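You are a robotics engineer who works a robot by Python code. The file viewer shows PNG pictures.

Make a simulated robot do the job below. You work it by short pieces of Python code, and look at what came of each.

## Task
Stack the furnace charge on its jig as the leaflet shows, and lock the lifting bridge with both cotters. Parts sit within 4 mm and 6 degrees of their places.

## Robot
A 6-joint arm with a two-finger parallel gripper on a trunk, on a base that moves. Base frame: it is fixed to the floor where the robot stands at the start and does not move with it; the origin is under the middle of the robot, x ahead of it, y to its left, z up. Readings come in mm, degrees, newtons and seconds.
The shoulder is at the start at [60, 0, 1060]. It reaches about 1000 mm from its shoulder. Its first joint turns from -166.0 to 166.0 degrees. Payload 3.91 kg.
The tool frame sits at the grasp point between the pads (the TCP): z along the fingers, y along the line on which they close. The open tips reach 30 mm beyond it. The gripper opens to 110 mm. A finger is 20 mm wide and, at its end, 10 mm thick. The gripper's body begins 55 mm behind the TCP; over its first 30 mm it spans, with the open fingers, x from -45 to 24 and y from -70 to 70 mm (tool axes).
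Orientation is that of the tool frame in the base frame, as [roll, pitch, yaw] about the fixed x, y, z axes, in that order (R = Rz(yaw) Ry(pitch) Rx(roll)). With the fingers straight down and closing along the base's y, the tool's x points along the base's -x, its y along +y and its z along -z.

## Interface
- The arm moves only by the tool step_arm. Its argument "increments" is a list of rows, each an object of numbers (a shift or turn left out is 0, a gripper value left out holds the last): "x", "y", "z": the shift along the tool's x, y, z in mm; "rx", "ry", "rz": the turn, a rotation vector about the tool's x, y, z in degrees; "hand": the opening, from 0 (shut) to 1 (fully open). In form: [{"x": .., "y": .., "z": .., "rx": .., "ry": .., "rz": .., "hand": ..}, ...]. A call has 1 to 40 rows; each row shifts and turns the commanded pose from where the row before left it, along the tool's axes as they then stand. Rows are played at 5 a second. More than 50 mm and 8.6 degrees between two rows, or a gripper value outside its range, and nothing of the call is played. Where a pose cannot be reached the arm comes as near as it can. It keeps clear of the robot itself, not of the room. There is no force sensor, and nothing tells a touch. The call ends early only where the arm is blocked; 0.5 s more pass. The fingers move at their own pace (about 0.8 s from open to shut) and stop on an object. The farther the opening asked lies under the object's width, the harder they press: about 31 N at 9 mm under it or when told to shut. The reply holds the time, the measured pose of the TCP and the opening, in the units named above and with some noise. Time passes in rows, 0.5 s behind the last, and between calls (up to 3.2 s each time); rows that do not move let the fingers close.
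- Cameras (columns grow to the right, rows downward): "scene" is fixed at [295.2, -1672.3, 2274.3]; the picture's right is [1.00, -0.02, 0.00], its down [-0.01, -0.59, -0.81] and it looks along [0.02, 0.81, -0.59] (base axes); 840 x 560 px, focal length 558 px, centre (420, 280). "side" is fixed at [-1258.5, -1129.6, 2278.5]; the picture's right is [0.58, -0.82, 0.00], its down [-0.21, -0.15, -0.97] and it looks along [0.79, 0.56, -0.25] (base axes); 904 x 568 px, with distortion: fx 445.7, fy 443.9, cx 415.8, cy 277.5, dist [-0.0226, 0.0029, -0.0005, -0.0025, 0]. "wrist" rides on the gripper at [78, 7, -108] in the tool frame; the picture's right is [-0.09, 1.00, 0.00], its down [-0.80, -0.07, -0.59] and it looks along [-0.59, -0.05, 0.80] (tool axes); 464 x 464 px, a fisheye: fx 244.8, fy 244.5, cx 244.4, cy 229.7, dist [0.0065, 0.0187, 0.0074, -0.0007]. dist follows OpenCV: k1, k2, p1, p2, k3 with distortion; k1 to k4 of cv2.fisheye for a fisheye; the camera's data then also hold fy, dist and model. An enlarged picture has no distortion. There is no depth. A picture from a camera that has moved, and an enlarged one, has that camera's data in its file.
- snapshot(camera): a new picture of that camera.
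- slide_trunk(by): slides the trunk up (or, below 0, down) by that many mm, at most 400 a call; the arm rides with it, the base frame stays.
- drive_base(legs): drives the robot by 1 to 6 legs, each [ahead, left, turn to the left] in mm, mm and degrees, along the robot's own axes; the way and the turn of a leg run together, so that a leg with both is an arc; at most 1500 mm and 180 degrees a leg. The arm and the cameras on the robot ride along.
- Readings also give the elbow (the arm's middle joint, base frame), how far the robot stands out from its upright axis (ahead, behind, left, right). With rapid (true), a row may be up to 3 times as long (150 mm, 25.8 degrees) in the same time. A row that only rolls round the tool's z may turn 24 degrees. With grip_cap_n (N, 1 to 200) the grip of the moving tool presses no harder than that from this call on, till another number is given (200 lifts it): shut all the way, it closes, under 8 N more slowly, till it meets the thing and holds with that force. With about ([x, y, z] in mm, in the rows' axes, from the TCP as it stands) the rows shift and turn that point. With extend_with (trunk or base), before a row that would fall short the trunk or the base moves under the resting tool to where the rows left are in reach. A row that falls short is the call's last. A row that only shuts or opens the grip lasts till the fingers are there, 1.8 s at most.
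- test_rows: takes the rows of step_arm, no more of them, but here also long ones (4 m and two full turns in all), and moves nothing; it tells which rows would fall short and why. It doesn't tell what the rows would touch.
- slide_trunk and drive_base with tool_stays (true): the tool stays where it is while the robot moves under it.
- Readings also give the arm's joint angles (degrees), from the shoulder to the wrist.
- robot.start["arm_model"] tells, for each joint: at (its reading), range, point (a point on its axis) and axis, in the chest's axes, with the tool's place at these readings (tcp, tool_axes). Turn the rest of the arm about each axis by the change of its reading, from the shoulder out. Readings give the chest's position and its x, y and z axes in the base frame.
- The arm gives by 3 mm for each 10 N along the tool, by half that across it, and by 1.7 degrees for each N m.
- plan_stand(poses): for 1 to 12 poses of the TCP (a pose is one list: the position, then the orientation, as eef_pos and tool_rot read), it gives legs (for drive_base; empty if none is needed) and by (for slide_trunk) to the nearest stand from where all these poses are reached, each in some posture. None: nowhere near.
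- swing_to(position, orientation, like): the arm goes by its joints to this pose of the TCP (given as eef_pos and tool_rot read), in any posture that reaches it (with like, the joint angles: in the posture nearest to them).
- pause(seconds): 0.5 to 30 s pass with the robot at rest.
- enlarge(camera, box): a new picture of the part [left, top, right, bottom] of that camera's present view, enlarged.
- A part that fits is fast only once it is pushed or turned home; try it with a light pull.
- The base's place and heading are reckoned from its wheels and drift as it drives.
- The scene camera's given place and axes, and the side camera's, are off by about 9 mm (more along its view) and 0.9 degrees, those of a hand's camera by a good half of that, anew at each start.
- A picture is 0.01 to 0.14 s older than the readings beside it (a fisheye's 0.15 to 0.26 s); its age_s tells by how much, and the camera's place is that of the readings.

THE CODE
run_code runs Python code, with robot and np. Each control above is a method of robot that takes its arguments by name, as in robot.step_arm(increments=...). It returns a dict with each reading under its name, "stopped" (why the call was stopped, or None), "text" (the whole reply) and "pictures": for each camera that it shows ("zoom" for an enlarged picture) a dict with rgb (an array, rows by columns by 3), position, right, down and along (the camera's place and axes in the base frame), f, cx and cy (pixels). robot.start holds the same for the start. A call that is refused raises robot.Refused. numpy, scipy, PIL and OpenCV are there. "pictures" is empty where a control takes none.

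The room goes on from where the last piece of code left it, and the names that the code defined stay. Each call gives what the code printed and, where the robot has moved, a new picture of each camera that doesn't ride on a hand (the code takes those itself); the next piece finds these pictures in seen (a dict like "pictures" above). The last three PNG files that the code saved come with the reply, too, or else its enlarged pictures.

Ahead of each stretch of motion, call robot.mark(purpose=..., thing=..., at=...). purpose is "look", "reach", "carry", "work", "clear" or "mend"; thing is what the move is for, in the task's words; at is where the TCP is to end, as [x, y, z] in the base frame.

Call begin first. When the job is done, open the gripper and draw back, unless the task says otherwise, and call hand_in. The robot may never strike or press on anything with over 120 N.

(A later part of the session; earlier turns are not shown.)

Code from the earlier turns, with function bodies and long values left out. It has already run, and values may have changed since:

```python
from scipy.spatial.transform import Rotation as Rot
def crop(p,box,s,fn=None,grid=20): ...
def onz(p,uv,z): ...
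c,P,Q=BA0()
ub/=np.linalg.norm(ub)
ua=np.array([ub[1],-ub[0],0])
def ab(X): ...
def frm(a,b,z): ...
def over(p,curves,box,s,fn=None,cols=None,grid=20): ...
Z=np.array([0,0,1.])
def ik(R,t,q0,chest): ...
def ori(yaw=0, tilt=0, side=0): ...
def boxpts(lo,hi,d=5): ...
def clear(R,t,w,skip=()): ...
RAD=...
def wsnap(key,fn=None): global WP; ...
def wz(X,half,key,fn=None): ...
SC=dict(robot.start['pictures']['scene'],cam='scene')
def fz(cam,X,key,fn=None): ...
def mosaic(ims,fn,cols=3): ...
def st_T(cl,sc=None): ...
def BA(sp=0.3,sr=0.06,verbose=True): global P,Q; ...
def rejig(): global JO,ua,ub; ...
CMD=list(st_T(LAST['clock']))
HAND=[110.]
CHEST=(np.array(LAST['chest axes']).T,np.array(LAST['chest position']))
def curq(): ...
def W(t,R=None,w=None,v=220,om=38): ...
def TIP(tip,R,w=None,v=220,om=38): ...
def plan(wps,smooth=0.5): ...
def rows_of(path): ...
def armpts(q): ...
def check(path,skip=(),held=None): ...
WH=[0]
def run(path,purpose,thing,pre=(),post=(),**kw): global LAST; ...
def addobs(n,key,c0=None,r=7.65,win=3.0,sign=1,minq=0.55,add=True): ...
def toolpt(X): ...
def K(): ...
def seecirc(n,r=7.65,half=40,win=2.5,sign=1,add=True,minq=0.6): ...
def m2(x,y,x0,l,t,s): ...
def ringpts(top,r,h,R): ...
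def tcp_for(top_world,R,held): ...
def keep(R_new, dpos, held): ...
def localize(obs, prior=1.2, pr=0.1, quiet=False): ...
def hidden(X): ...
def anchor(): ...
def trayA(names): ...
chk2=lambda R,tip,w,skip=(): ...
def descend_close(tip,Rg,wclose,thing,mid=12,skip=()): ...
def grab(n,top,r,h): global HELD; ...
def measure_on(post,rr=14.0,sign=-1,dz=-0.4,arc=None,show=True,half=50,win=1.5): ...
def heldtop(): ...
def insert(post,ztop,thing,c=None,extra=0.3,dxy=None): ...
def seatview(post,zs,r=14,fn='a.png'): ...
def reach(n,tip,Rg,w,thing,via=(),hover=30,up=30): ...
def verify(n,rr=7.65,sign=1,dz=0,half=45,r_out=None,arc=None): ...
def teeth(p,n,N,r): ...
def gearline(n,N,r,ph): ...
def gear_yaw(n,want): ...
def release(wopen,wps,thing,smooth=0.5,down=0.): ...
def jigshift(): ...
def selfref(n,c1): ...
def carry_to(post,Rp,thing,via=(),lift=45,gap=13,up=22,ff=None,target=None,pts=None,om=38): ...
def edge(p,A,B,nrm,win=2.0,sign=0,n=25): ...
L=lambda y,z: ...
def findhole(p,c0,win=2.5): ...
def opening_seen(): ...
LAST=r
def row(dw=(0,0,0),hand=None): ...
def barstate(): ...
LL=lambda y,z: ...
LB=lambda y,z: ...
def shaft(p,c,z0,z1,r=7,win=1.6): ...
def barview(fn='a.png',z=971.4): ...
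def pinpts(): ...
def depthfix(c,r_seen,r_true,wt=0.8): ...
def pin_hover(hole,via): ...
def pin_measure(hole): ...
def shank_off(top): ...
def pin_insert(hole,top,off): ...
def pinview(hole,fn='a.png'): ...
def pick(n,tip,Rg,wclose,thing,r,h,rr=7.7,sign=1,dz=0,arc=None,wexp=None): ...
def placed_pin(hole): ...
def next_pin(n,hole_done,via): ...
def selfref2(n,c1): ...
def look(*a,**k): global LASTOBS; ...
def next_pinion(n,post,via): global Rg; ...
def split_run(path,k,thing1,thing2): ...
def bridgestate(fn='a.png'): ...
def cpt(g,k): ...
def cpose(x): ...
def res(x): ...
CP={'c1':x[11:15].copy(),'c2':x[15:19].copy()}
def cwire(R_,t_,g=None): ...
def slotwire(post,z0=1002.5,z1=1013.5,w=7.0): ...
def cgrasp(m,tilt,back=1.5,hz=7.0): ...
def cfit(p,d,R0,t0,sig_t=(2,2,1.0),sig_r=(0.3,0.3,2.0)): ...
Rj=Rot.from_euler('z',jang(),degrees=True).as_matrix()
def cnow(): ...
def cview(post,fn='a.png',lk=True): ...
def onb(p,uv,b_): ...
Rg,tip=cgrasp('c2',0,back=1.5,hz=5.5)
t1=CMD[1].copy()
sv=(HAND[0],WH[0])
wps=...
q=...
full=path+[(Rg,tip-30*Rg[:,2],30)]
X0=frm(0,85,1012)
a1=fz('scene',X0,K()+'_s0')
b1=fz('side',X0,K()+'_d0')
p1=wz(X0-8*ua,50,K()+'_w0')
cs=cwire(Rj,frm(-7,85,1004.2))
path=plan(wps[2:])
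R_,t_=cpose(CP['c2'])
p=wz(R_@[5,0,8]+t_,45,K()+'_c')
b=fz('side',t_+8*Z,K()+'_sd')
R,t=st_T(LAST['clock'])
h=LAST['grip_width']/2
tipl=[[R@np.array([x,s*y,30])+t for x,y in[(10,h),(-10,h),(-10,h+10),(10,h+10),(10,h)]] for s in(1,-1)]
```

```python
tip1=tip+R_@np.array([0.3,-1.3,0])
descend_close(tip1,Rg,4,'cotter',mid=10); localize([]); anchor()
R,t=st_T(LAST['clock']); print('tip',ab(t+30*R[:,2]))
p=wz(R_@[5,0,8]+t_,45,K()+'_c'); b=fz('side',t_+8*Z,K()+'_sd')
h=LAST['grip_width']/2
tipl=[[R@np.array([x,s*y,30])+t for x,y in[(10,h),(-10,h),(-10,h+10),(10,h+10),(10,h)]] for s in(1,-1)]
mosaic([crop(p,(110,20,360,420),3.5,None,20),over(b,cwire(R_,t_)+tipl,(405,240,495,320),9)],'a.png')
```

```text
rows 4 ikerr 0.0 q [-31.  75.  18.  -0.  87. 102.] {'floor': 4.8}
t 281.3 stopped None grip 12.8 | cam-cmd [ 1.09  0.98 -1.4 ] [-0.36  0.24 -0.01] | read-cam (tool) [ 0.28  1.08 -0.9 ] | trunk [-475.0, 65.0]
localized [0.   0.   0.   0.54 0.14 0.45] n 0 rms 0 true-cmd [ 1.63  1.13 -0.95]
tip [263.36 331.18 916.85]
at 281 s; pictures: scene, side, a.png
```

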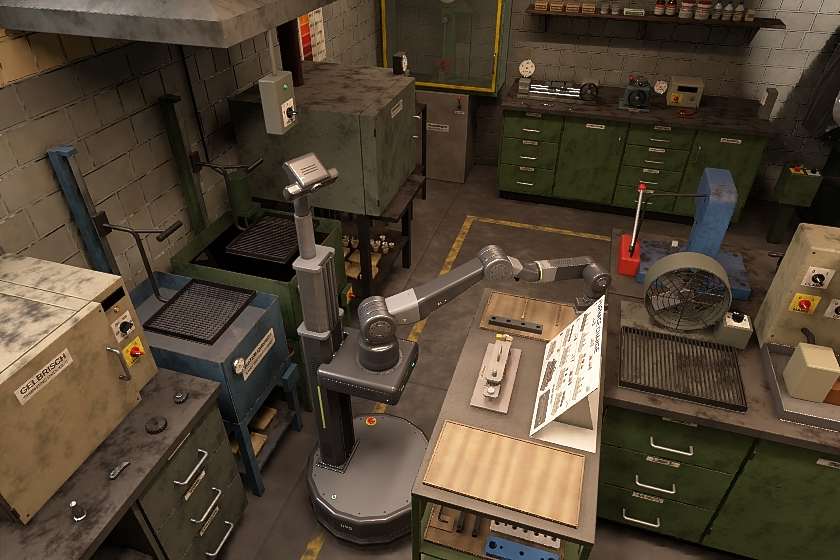

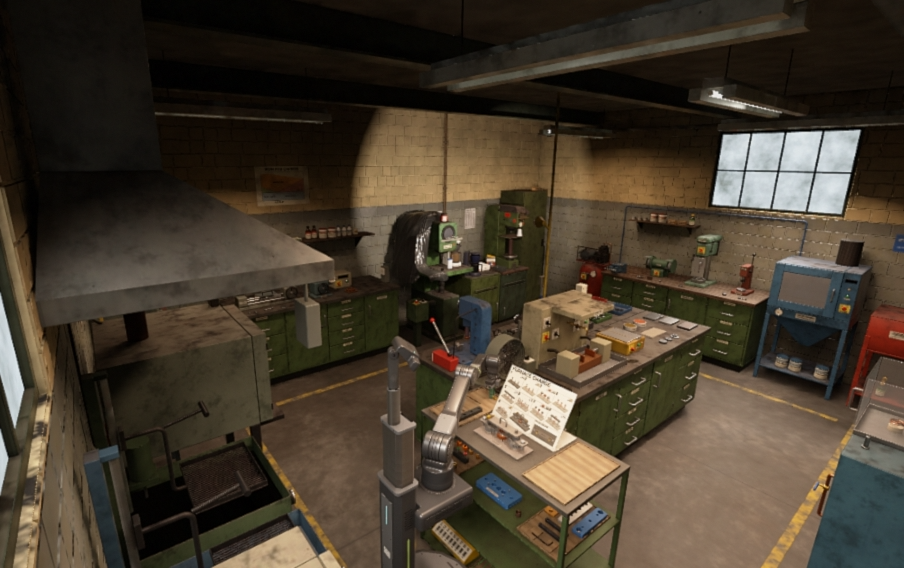

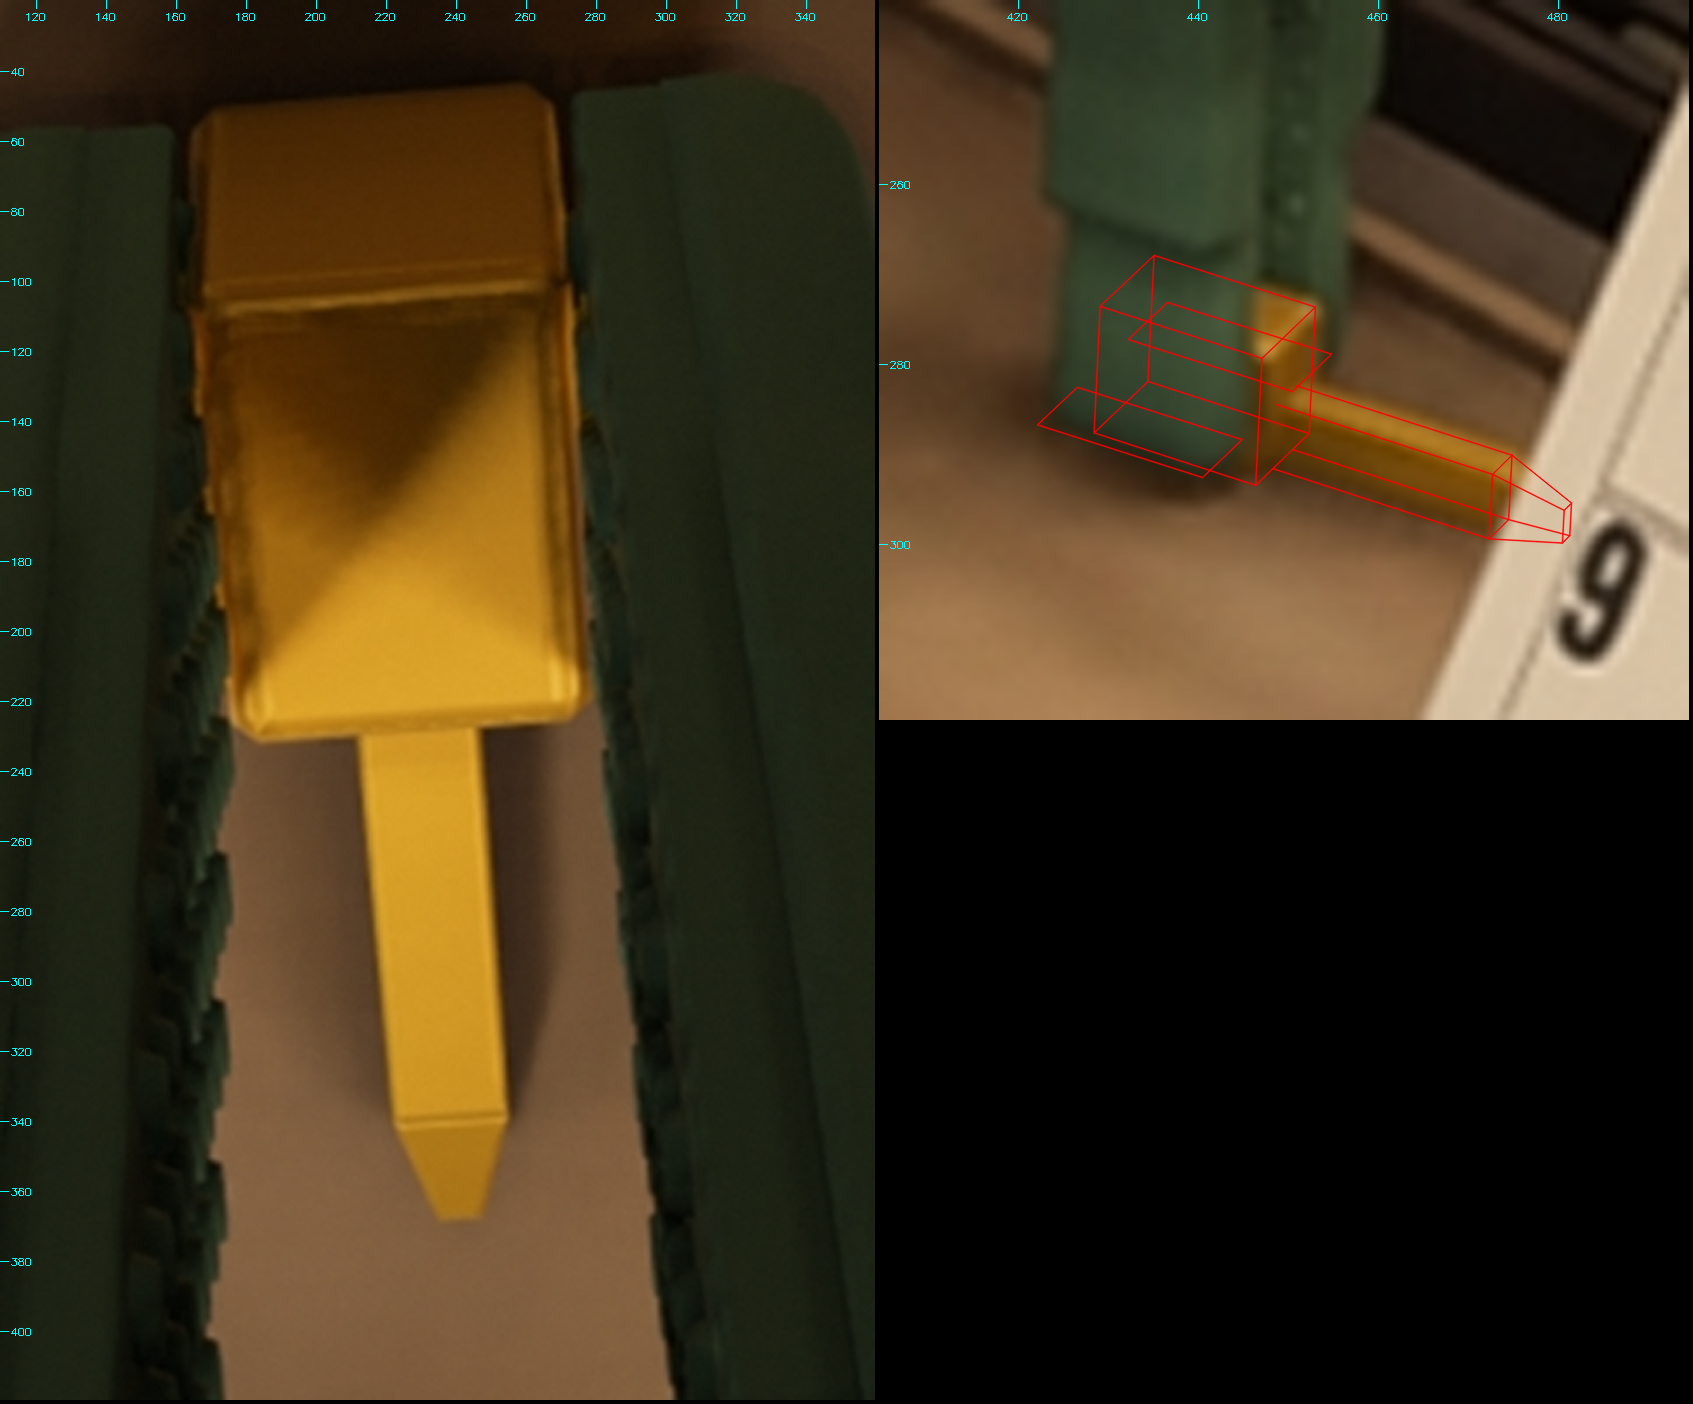

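```python
d=dict(STL=(255.1,338.6),STR=(221.7,340.6),TTL=(246.9,367.4),TTR=(234.9,368),BBR=(165,51.4),BBL=(266,42.9))
Rc,tc=cfit(p,d,R_,t_,sig_t=(2,2,0.3))
R,t=st_T(LAST['clock']); CH=(R.T@Rc,R.T@(tc-t)); print(CH[1])
over(p,cwire(Rc,tc),(120,20,360,400),2.5,'a.png')
HELD=dict(n='c2',top=CH[1],R=CH[0],r=10,h=0); WH[0]=14
cpts=np.vstack([boxpts([-20,-7,0],[0,7,16],5),boxpts([0,-2.5,0],[34,2.5,8],4)])@CH[0].T+CH[1]
Rp=Rj@CH[0].T
print('Rp vs nominal',np.degrees(Rot.from_matrix(Rp@ori(0,0).T).as_rotvec()))
tgt=P['postR']*[1,1,0]-52*ua+(1004.2+7)*Z
path=carry_to(None,Rp,'cotter',via=[frm(205,322,985),frm(40,235,1035),frm(-66,115,1044),frm(-64,-30,1034)],lift=28,target=tgt,up=12,ff=np.zeros(3),pts=cpts)
q=curq()
for R2,t2,w_ in path:
    q,e=ik(R2,t2,q,CHEST); print(np.round(ab(R2@CH[1]+t2),1),np.round(ab(R2@(CH[0]@[34,0,0]+CH[1])+t2),1),np.round(q),clear(R2,t2,14))
print(robot.test_rows(increments=rows_of(path))['text'])
```

```text
cfit [-0.72 -0.07 -0.24 -0.02  0.51 -0.26] res [-0.4  0.6  0.2  0.7  0.1  0.   0.1  0.2  0.2 -1.  -0.3 -0.2]
[-11.39  -0.25  34.86]
Rp vs nominal [-0.49 -0.76  0.25]
rows 19 ikerr 0.0 q [  2.  18. 105.  -0.  57.  -3.] {'floor': 9.5, 'h_postR': 11.0, 'h_pnR': 17.0, 'h_cotL': 22.2}
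[266.8 320.5 917.6] [277.4 288.2 917.1] [-31.  75.  17.  -0.  88. 102.] {'floor': 9.5}
[260.2 320.7 933.1] [271.3 288.6 932.6] [-31.  73.  19.  -0.  88. 102.] {'floor': 24.9}
[240.1 320.9 957.3] [252.9 289.4 956.8] [-32.  68.  25.  -0.  87. 100.] {}
[207.1 315.9 978.9] [222.3 285.5 978.4] [-33.  61.  36.  -0.  83.  96.] {}
[170.7 303.2 995. ] [188.5 274.2 994.6] [-34.  54.  47.  -0.  79.  92.] {}
[ 133.8  284.2 1006.6] [ 153.9  256.8 1006.2] [-35.  48.  57.  -0.  75.  88.] {}
[  96.7  264.7 1017.9] [ 119.1  239.1 1017.5] [-35.  42.  66.  -0.  72.  83.] {}
[  60.6  243.7 1028.1] [  85.1  220.2 1027.8] [-36.  36.  74.  -0.  70.  79.] {}
[  27.7  217.9 1035. ] [  54.1  196.5 1034.7] [-35.  31.  81.  -0.  68.  74.] {}
[  -2.1  187.1 1038.6] [  26.1  168.2 1038.4] [-34.  26.  88.  -1.  66.  68.] {}
[ -30.7  154.7 1041. ] [  -1.   138.2 1040.8] [-33.  21.  95.  -1.  64.  61.] {}
[ -52.8  119.9 1042.2] [ -21.8  106.  1042.1] [-30.  17. 100.  -1.  63.  54.] {}
[ -63.8   80.9 1041.4] [ -31.7   69.8 1041.3] [-25.  14. 103.  -1.  62.  44.] {}
[ -64.8   38.3 1038.7] [ -31.9   29.9 1038.6] [-19.  13. 105.  -1.  61.  32.] {}
[ -63.4   -4.8 1035.2] [ -29.8  -10.4 1035.1] [-11.  13. 106.  -0.  61.  20.] {}
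[ -59.1  -46.  1029.6] [ -25.2  -48.7 1029.6] [ -4.  14. 105.  -0.  60.   8.] {}
[ -54.5  -73.4 1021. ] [ -20.5  -74.2 1021. ] [  0.  16. 105.  -0.  58.   1.] {}
[ -52.1  -84.6 1014.2] [ -18.1  -84.7 1014.2] [  2.  17. 105.  -0.  57.  -3.] {}
[ -52.   -85.  1011.2] [ -18.   -85.  1011.2] [  2.  18. 105.  -0.  57.  -3.] {}
every row is in reach
at 281 s; pictures: scene, side, a.png
```

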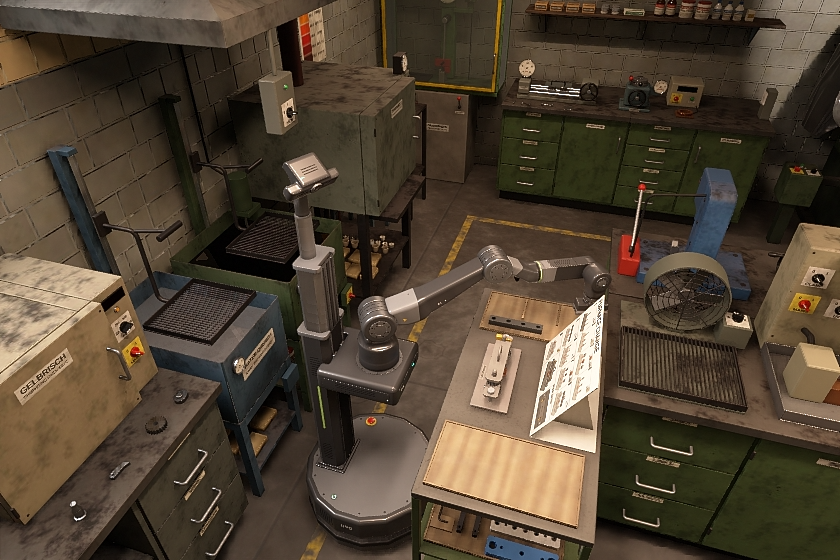

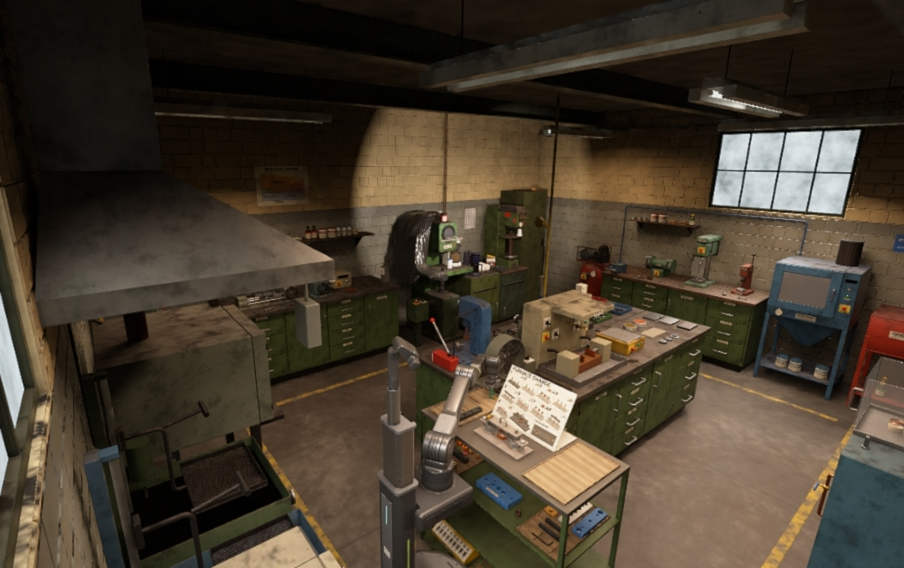

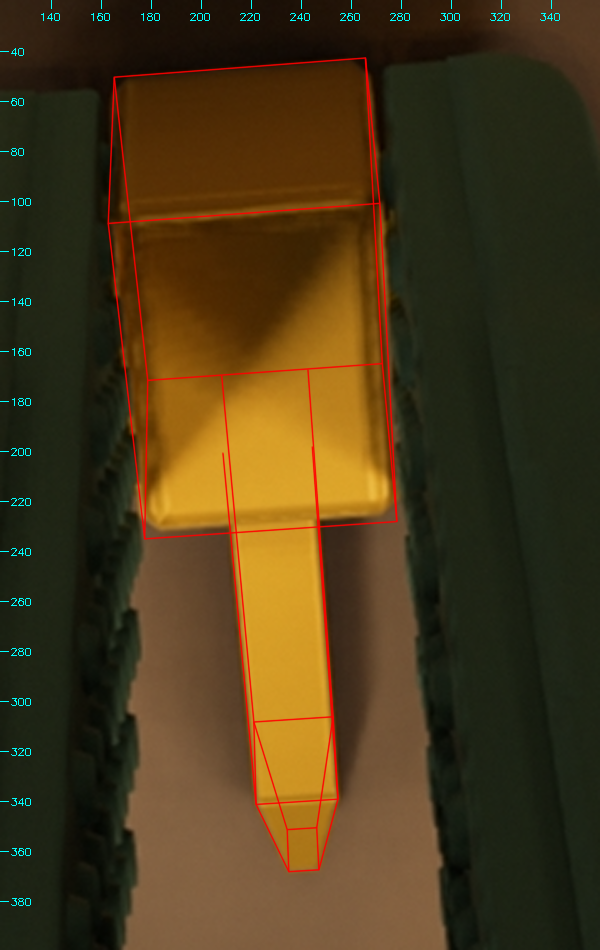

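```python
Rc,tc=cfit(p,d,R_,t_,sig_t=(2,2,0.3),sig_r=(0.02,0.02,1.0))
R,t=st_T(LAST['clock']); CH=(R.T@Rc,R.T@(tc-t)); HELD.update(top=CH[1],R=CH[0])
cpts=np.vstack([boxpts([-20,-7,0],[0,7,16],5),boxpts([0,-2.5,0],[34,2.5,8],4)])@CH[0].T+CH[1]
Rp=Rj@CH[0].T; print('Rp vs nominal',np.degrees(Rot.from_matrix(Rp@ori(0,0).T).as_rotvec()))
path=carry_to(None,Rp,'cotter',via=[frm(205,322,985),frm(40,235,1035),frm(-66,115,1044),frm(-64,-30,1034)],lift=28,target=tgt,up=12,ff=np.zeros(3),pts=cpts)
run(path,'carry','cotter'); cview('postR')
```

```text
cfit [-0.47 -0.08 -0.68 -0.    0.   -0.24] res [-0.4  0.6  0.2  0.7  0.2  0.4  0.2  0.5  0.4 -1.5 -0.5 -0.6]
Rp vs nominal [-0.35 -0.27  0.24]
rows 19 ikerr 0.0 q [  2.  18. 104.  -0.  57.  -3.] {'floor': 9.5, 'h_postR': 11.0, 'h_pnR': 17.0, 'h_cotL': 22.3}
t 286.0 stopped None grip 12.7 | cam-cmd [-2.02 -0.55 -0.77] [-0.26  0.08 -0.21] | read-cam (tool) [-0.3   0.66 -1.25] | trunk [-475.0, 65.0]

localized [0.   0.   0.   0.25 0.27 0.62] n 0 rms 0 true-cmd [-1.77 -0.28 -0.15]
junction [-53.59  -1.04   6.85] tip [-19.59  -1.17   6.86] rot [-0.27 -0.01 -0.21]
at 286 s; pictures: scene, side, a.png, b.png
```

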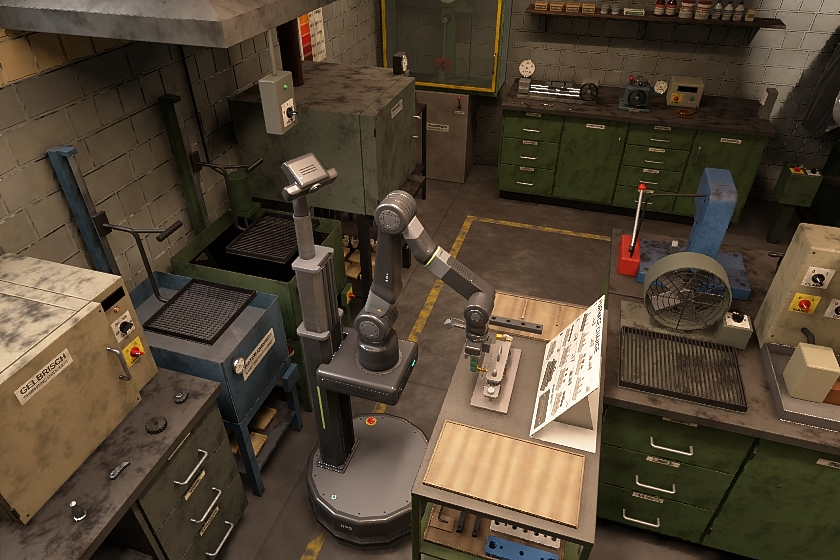

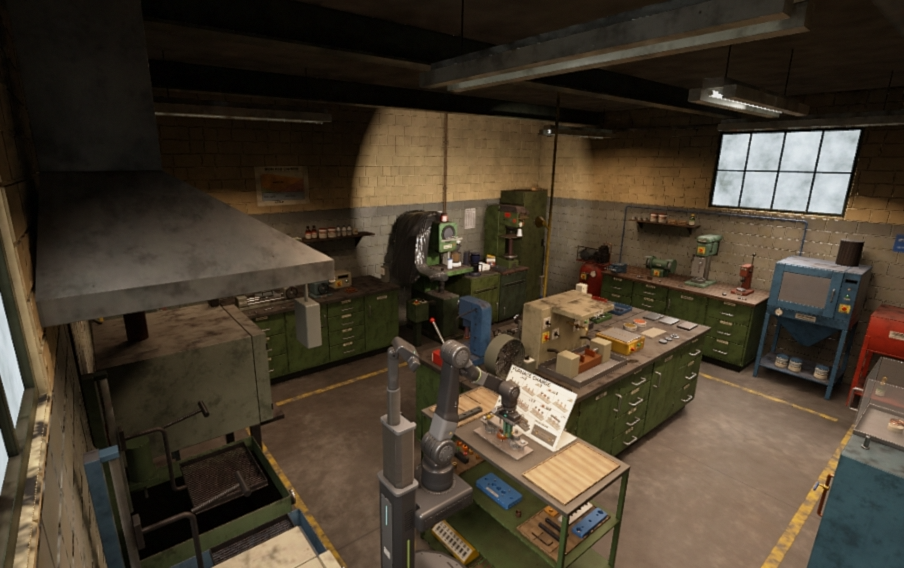

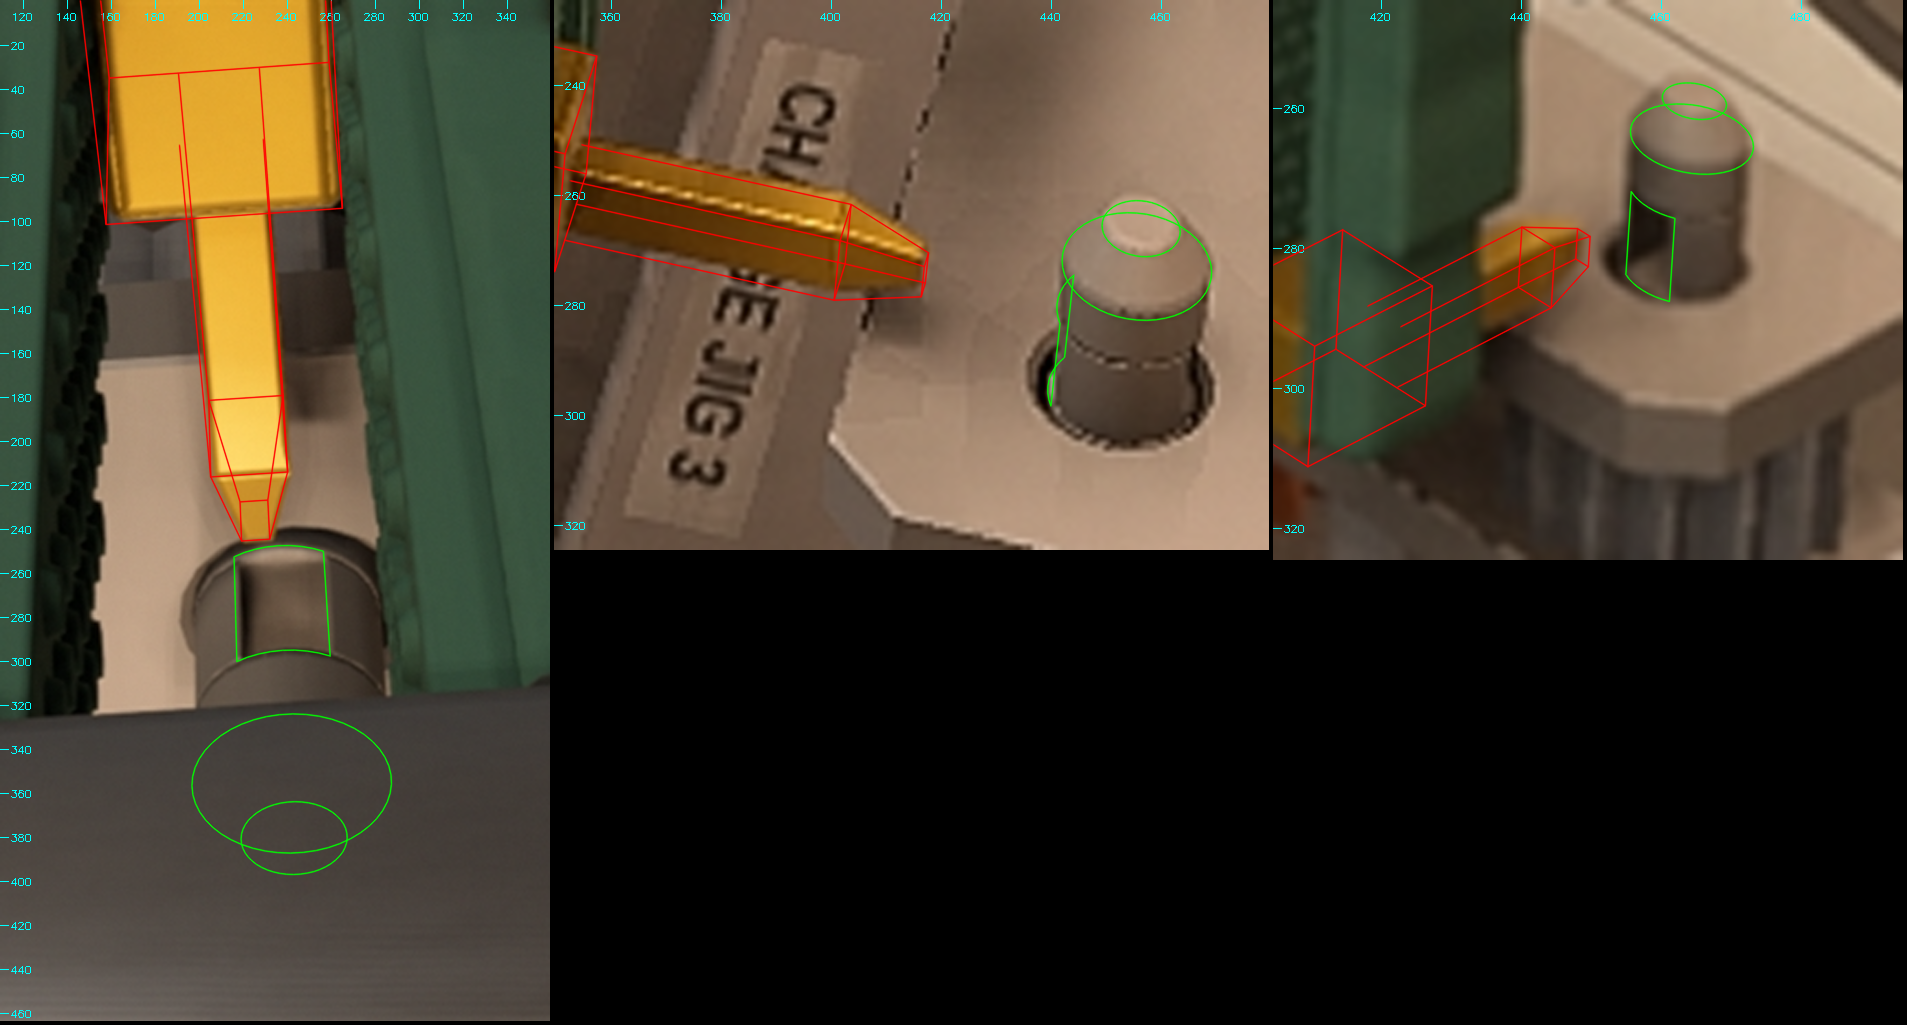

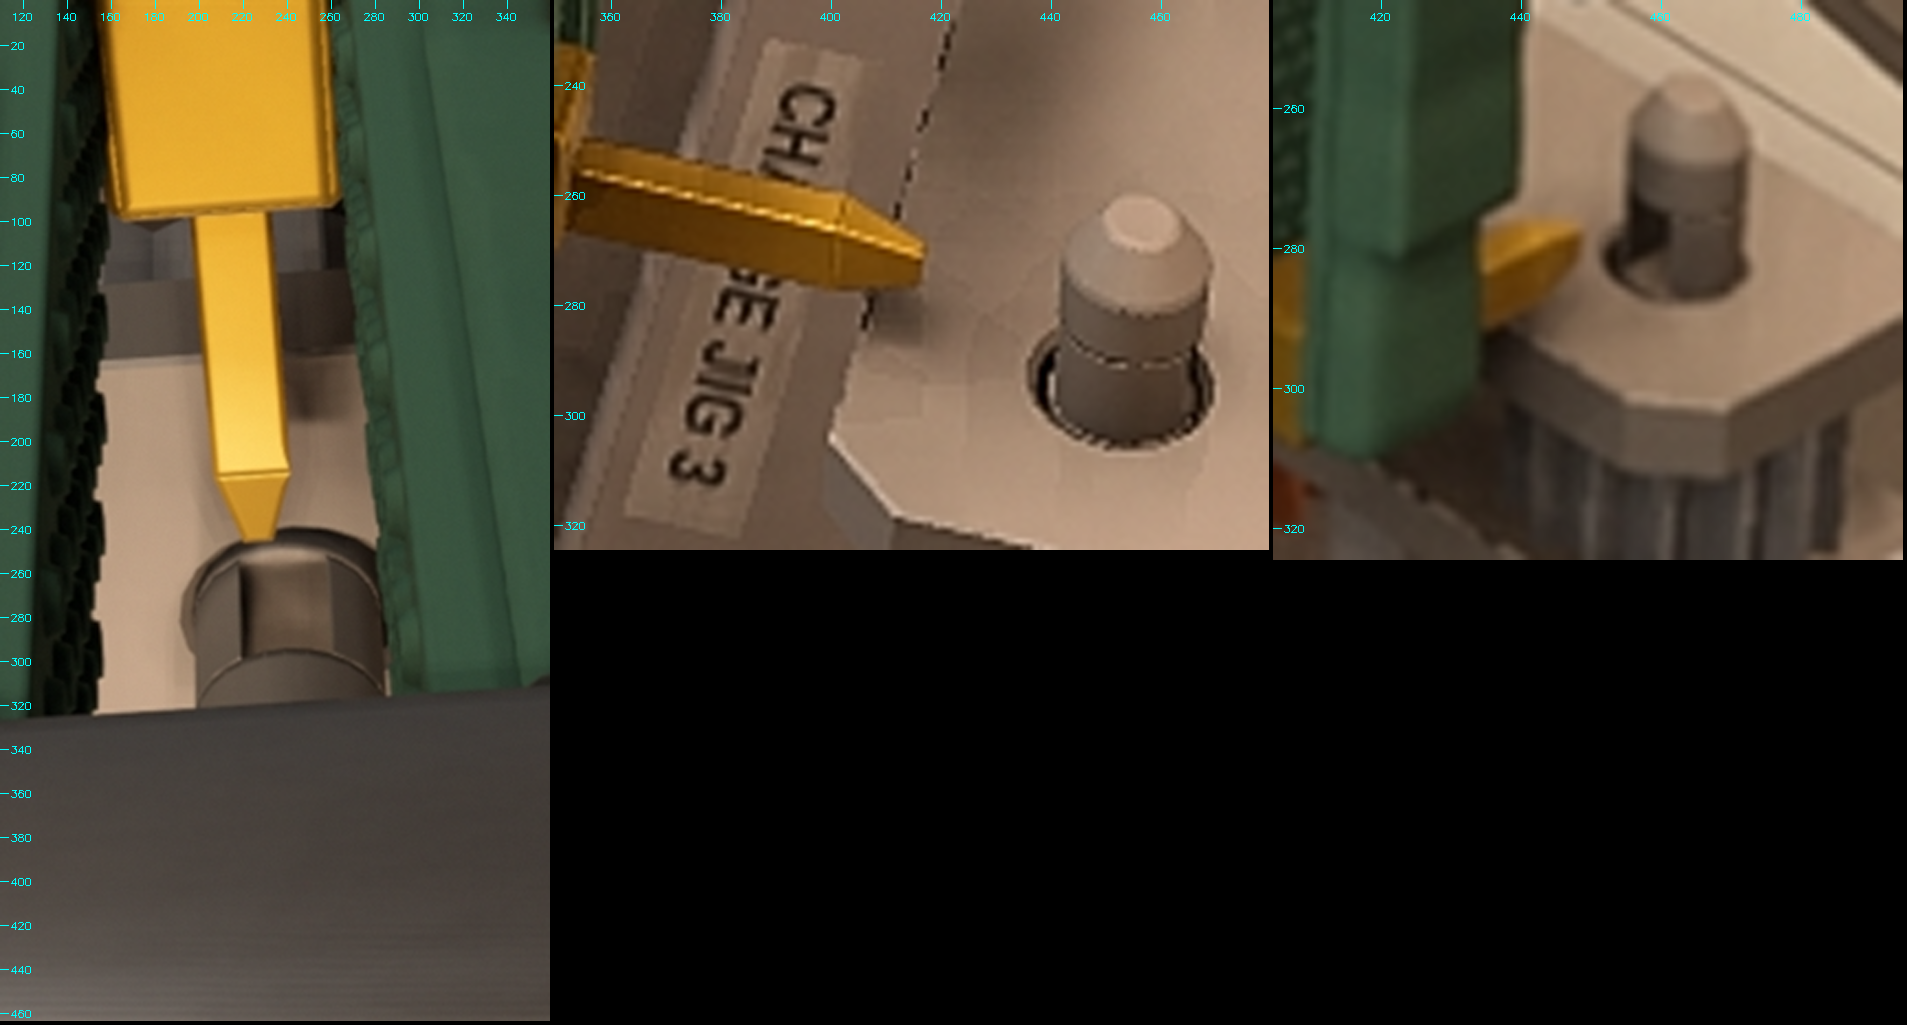

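```python
R,t=st_T(LAST['clock']); CH=(CH[0],CH[1]+R.T@(-0.4*ua+0.65*Z+0.15*ub)); HELD['top']=CH[1]
t=CMD[1].copy(); d=-6.9*Z+1.3*ub
path=plan([W(t+5*ua+d,v=20),W(t+12*ua+d,v=20)],0.3); check(path)
run(path,'carry','cotter'); cview('postR')
```

```text
rows 6 ikerr 0.0 q [  2.  20. 103.  -0.  57.  -3.] {}
t 287.5 stopped None grip 12.7 | cam-cmd [-0.29  1.91 -0.09] [-0.13 -0.09 -0.17] | read-cam (tool) [ 0.43  0.2  -1.31] | trunk [-475.0, 65.0]

localized [ 0.    0.    0.   -0.18  0.17  0.65] n 0 rms 0 true-cmd [-0.47  2.08  0.57]
junction [-43.02   2.35   1.2 ] tip [-9.02  2.25  1.27] rot [-0.09 -0.13 -0.17]
at 288 s; pictures: scene, side, a.png, b.png
```

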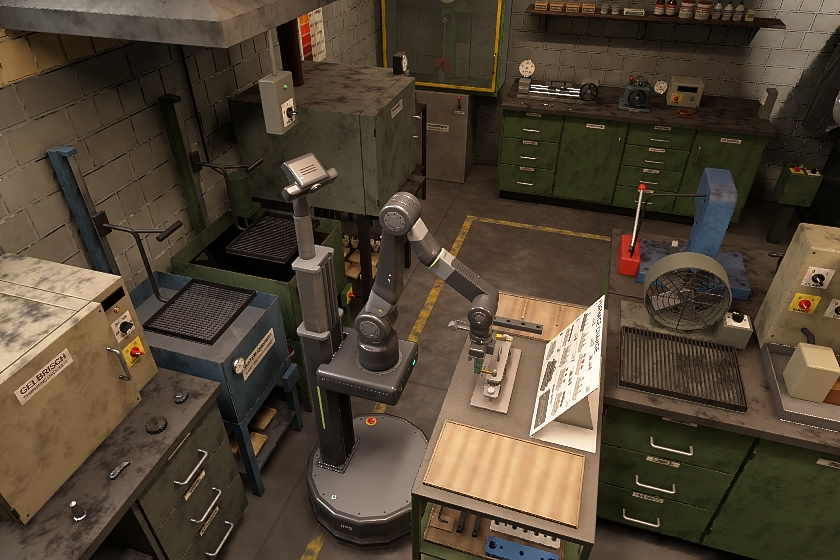

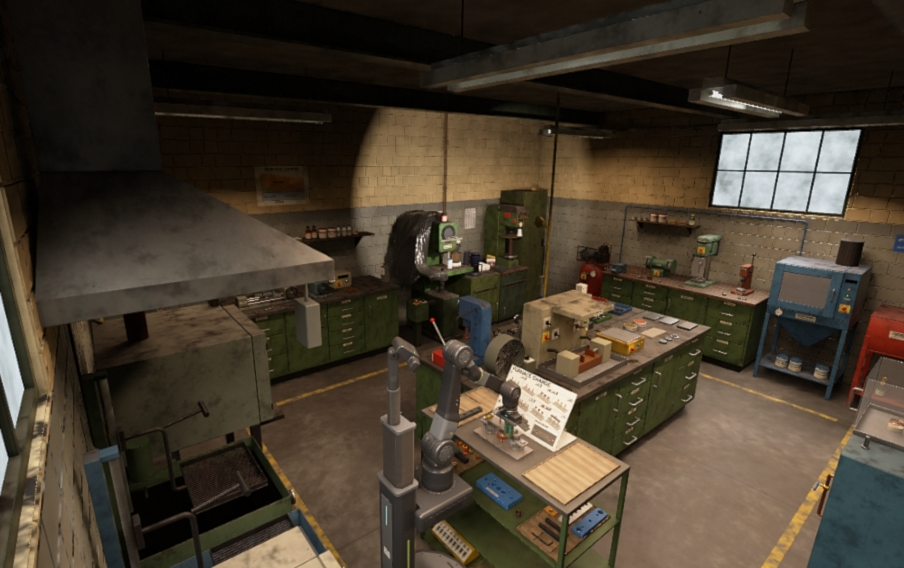

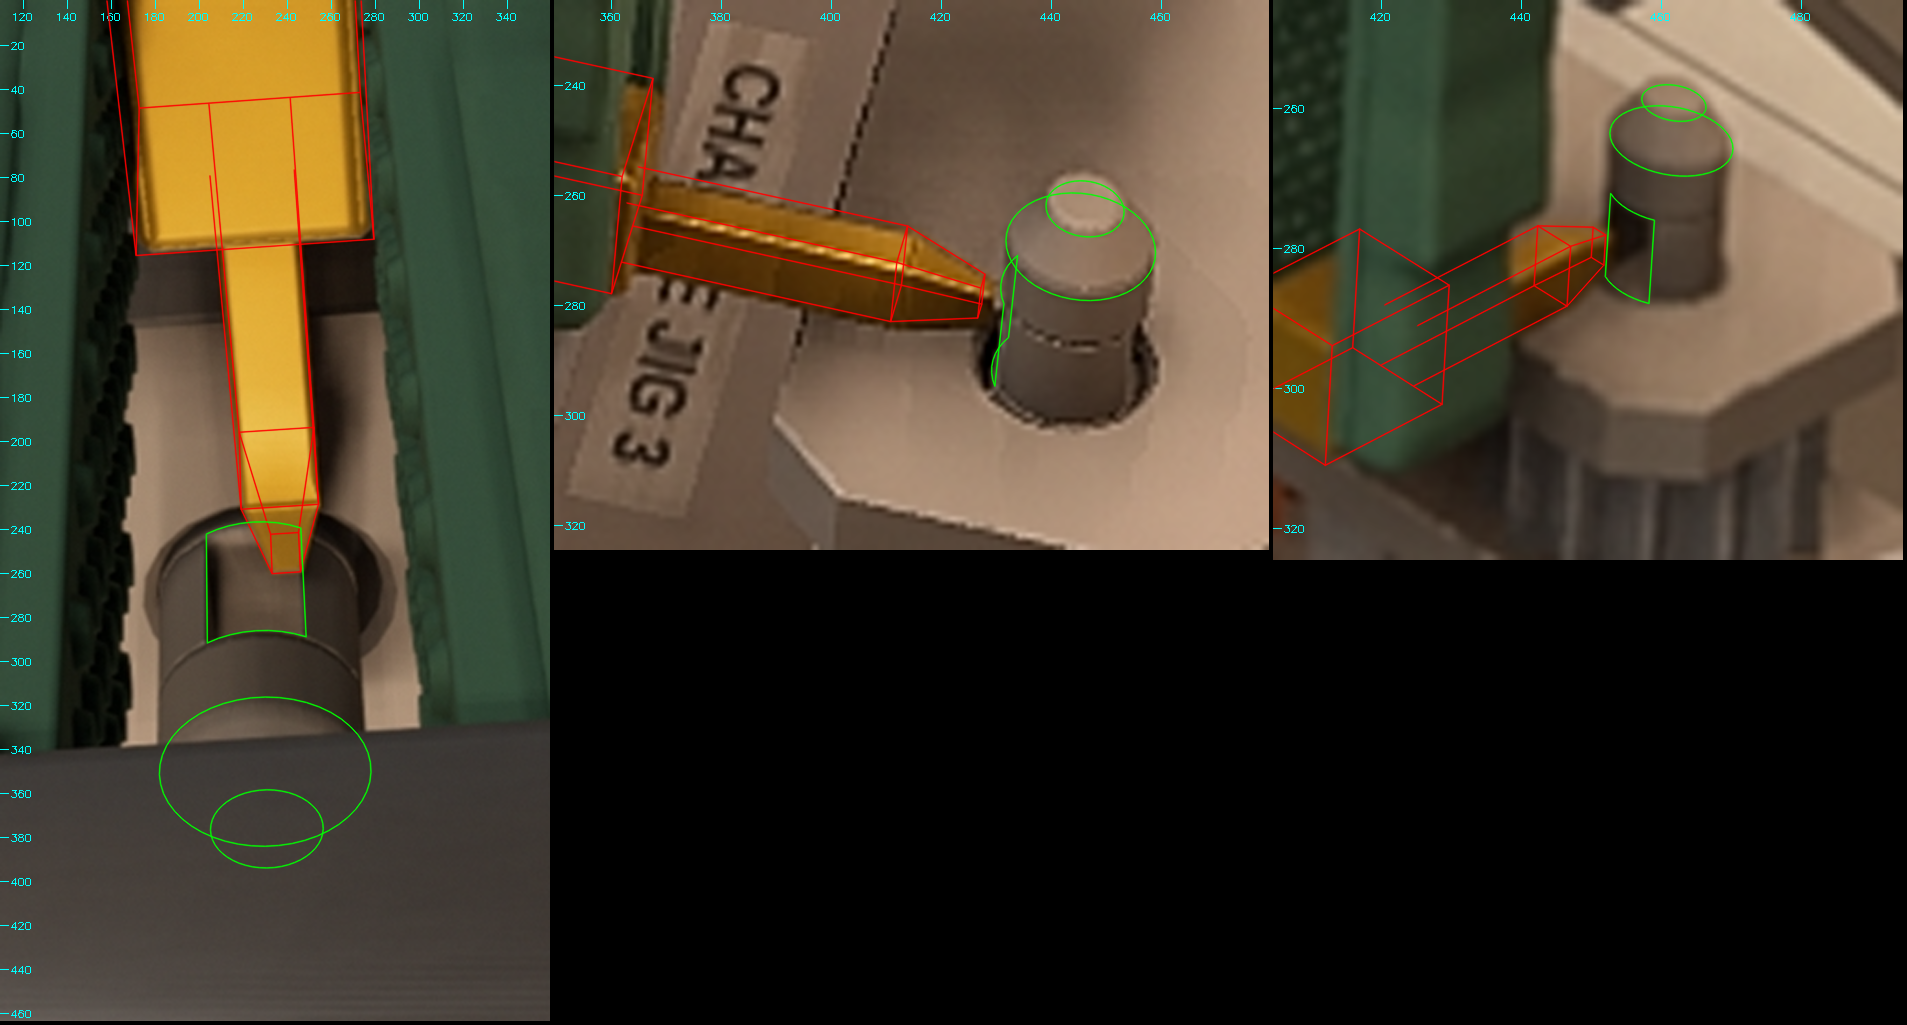

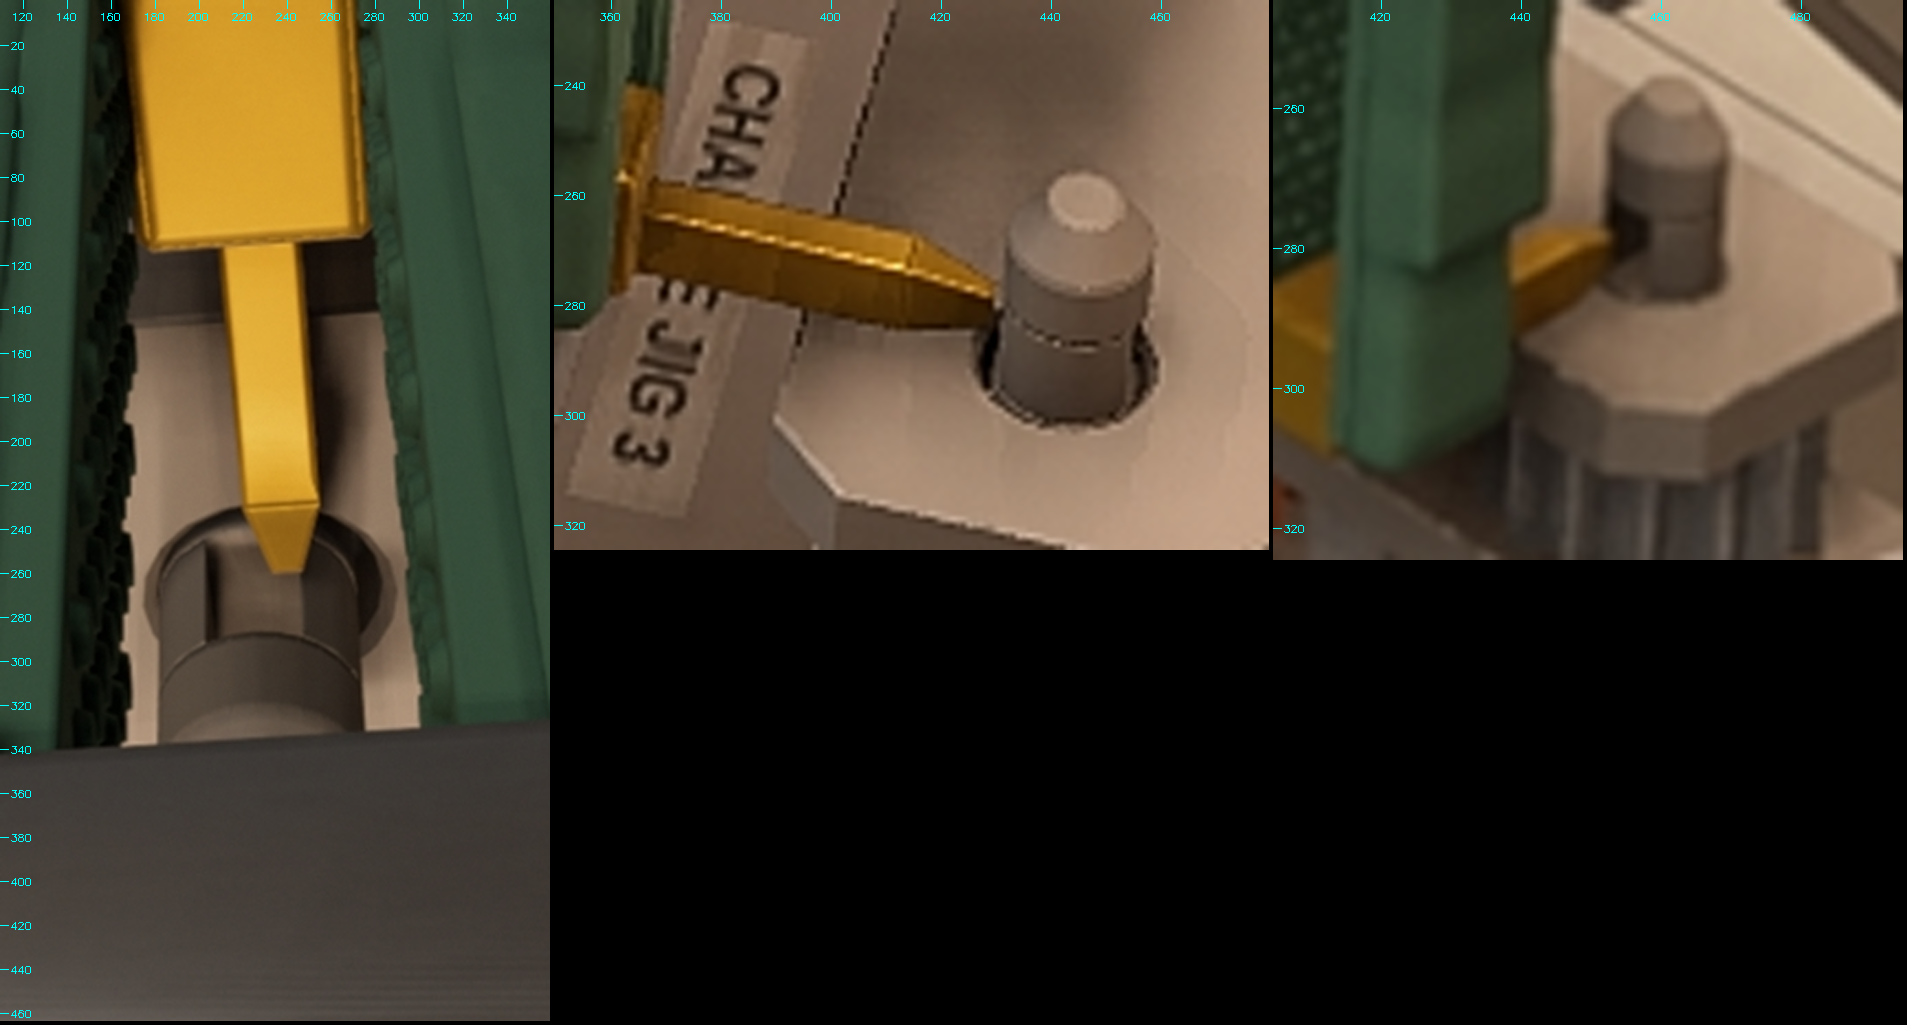

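```python
t=CMD[1].copy(); d=-1.6*ub+0.3*Z
path=plan([W(t+0.5*ua+d,v=6),W(t+4.5*ua+d,v=10)],0.2); check(path)
run(path,'work','cotter'); cview('postR')
```

```text
rows 5 ikerr 0.0 q [  2.  20. 103.  -0.  57.  -2.] {}
t 288.6 stopped None grip 12.7 | cam-cmd [ 1.57 -0.16 -0.81] [-0.21 -0.25 -0.09] | read-cam (tool) [-0.69 -0.12 -1.46] | trunk [-475.0, 65.0]

localized [ 0.    0.    0.    0.3  -0.16  0.73] n 0 rms 0 true-cmd [ 1.87 -0.32 -0.08]
junction [-36.54   1.04   1.45] tip [-2.54  0.99  1.63] rot [-0.12 -0.3  -0.09]
at 289 s; pictures: scene, side, a.png, b.png
```

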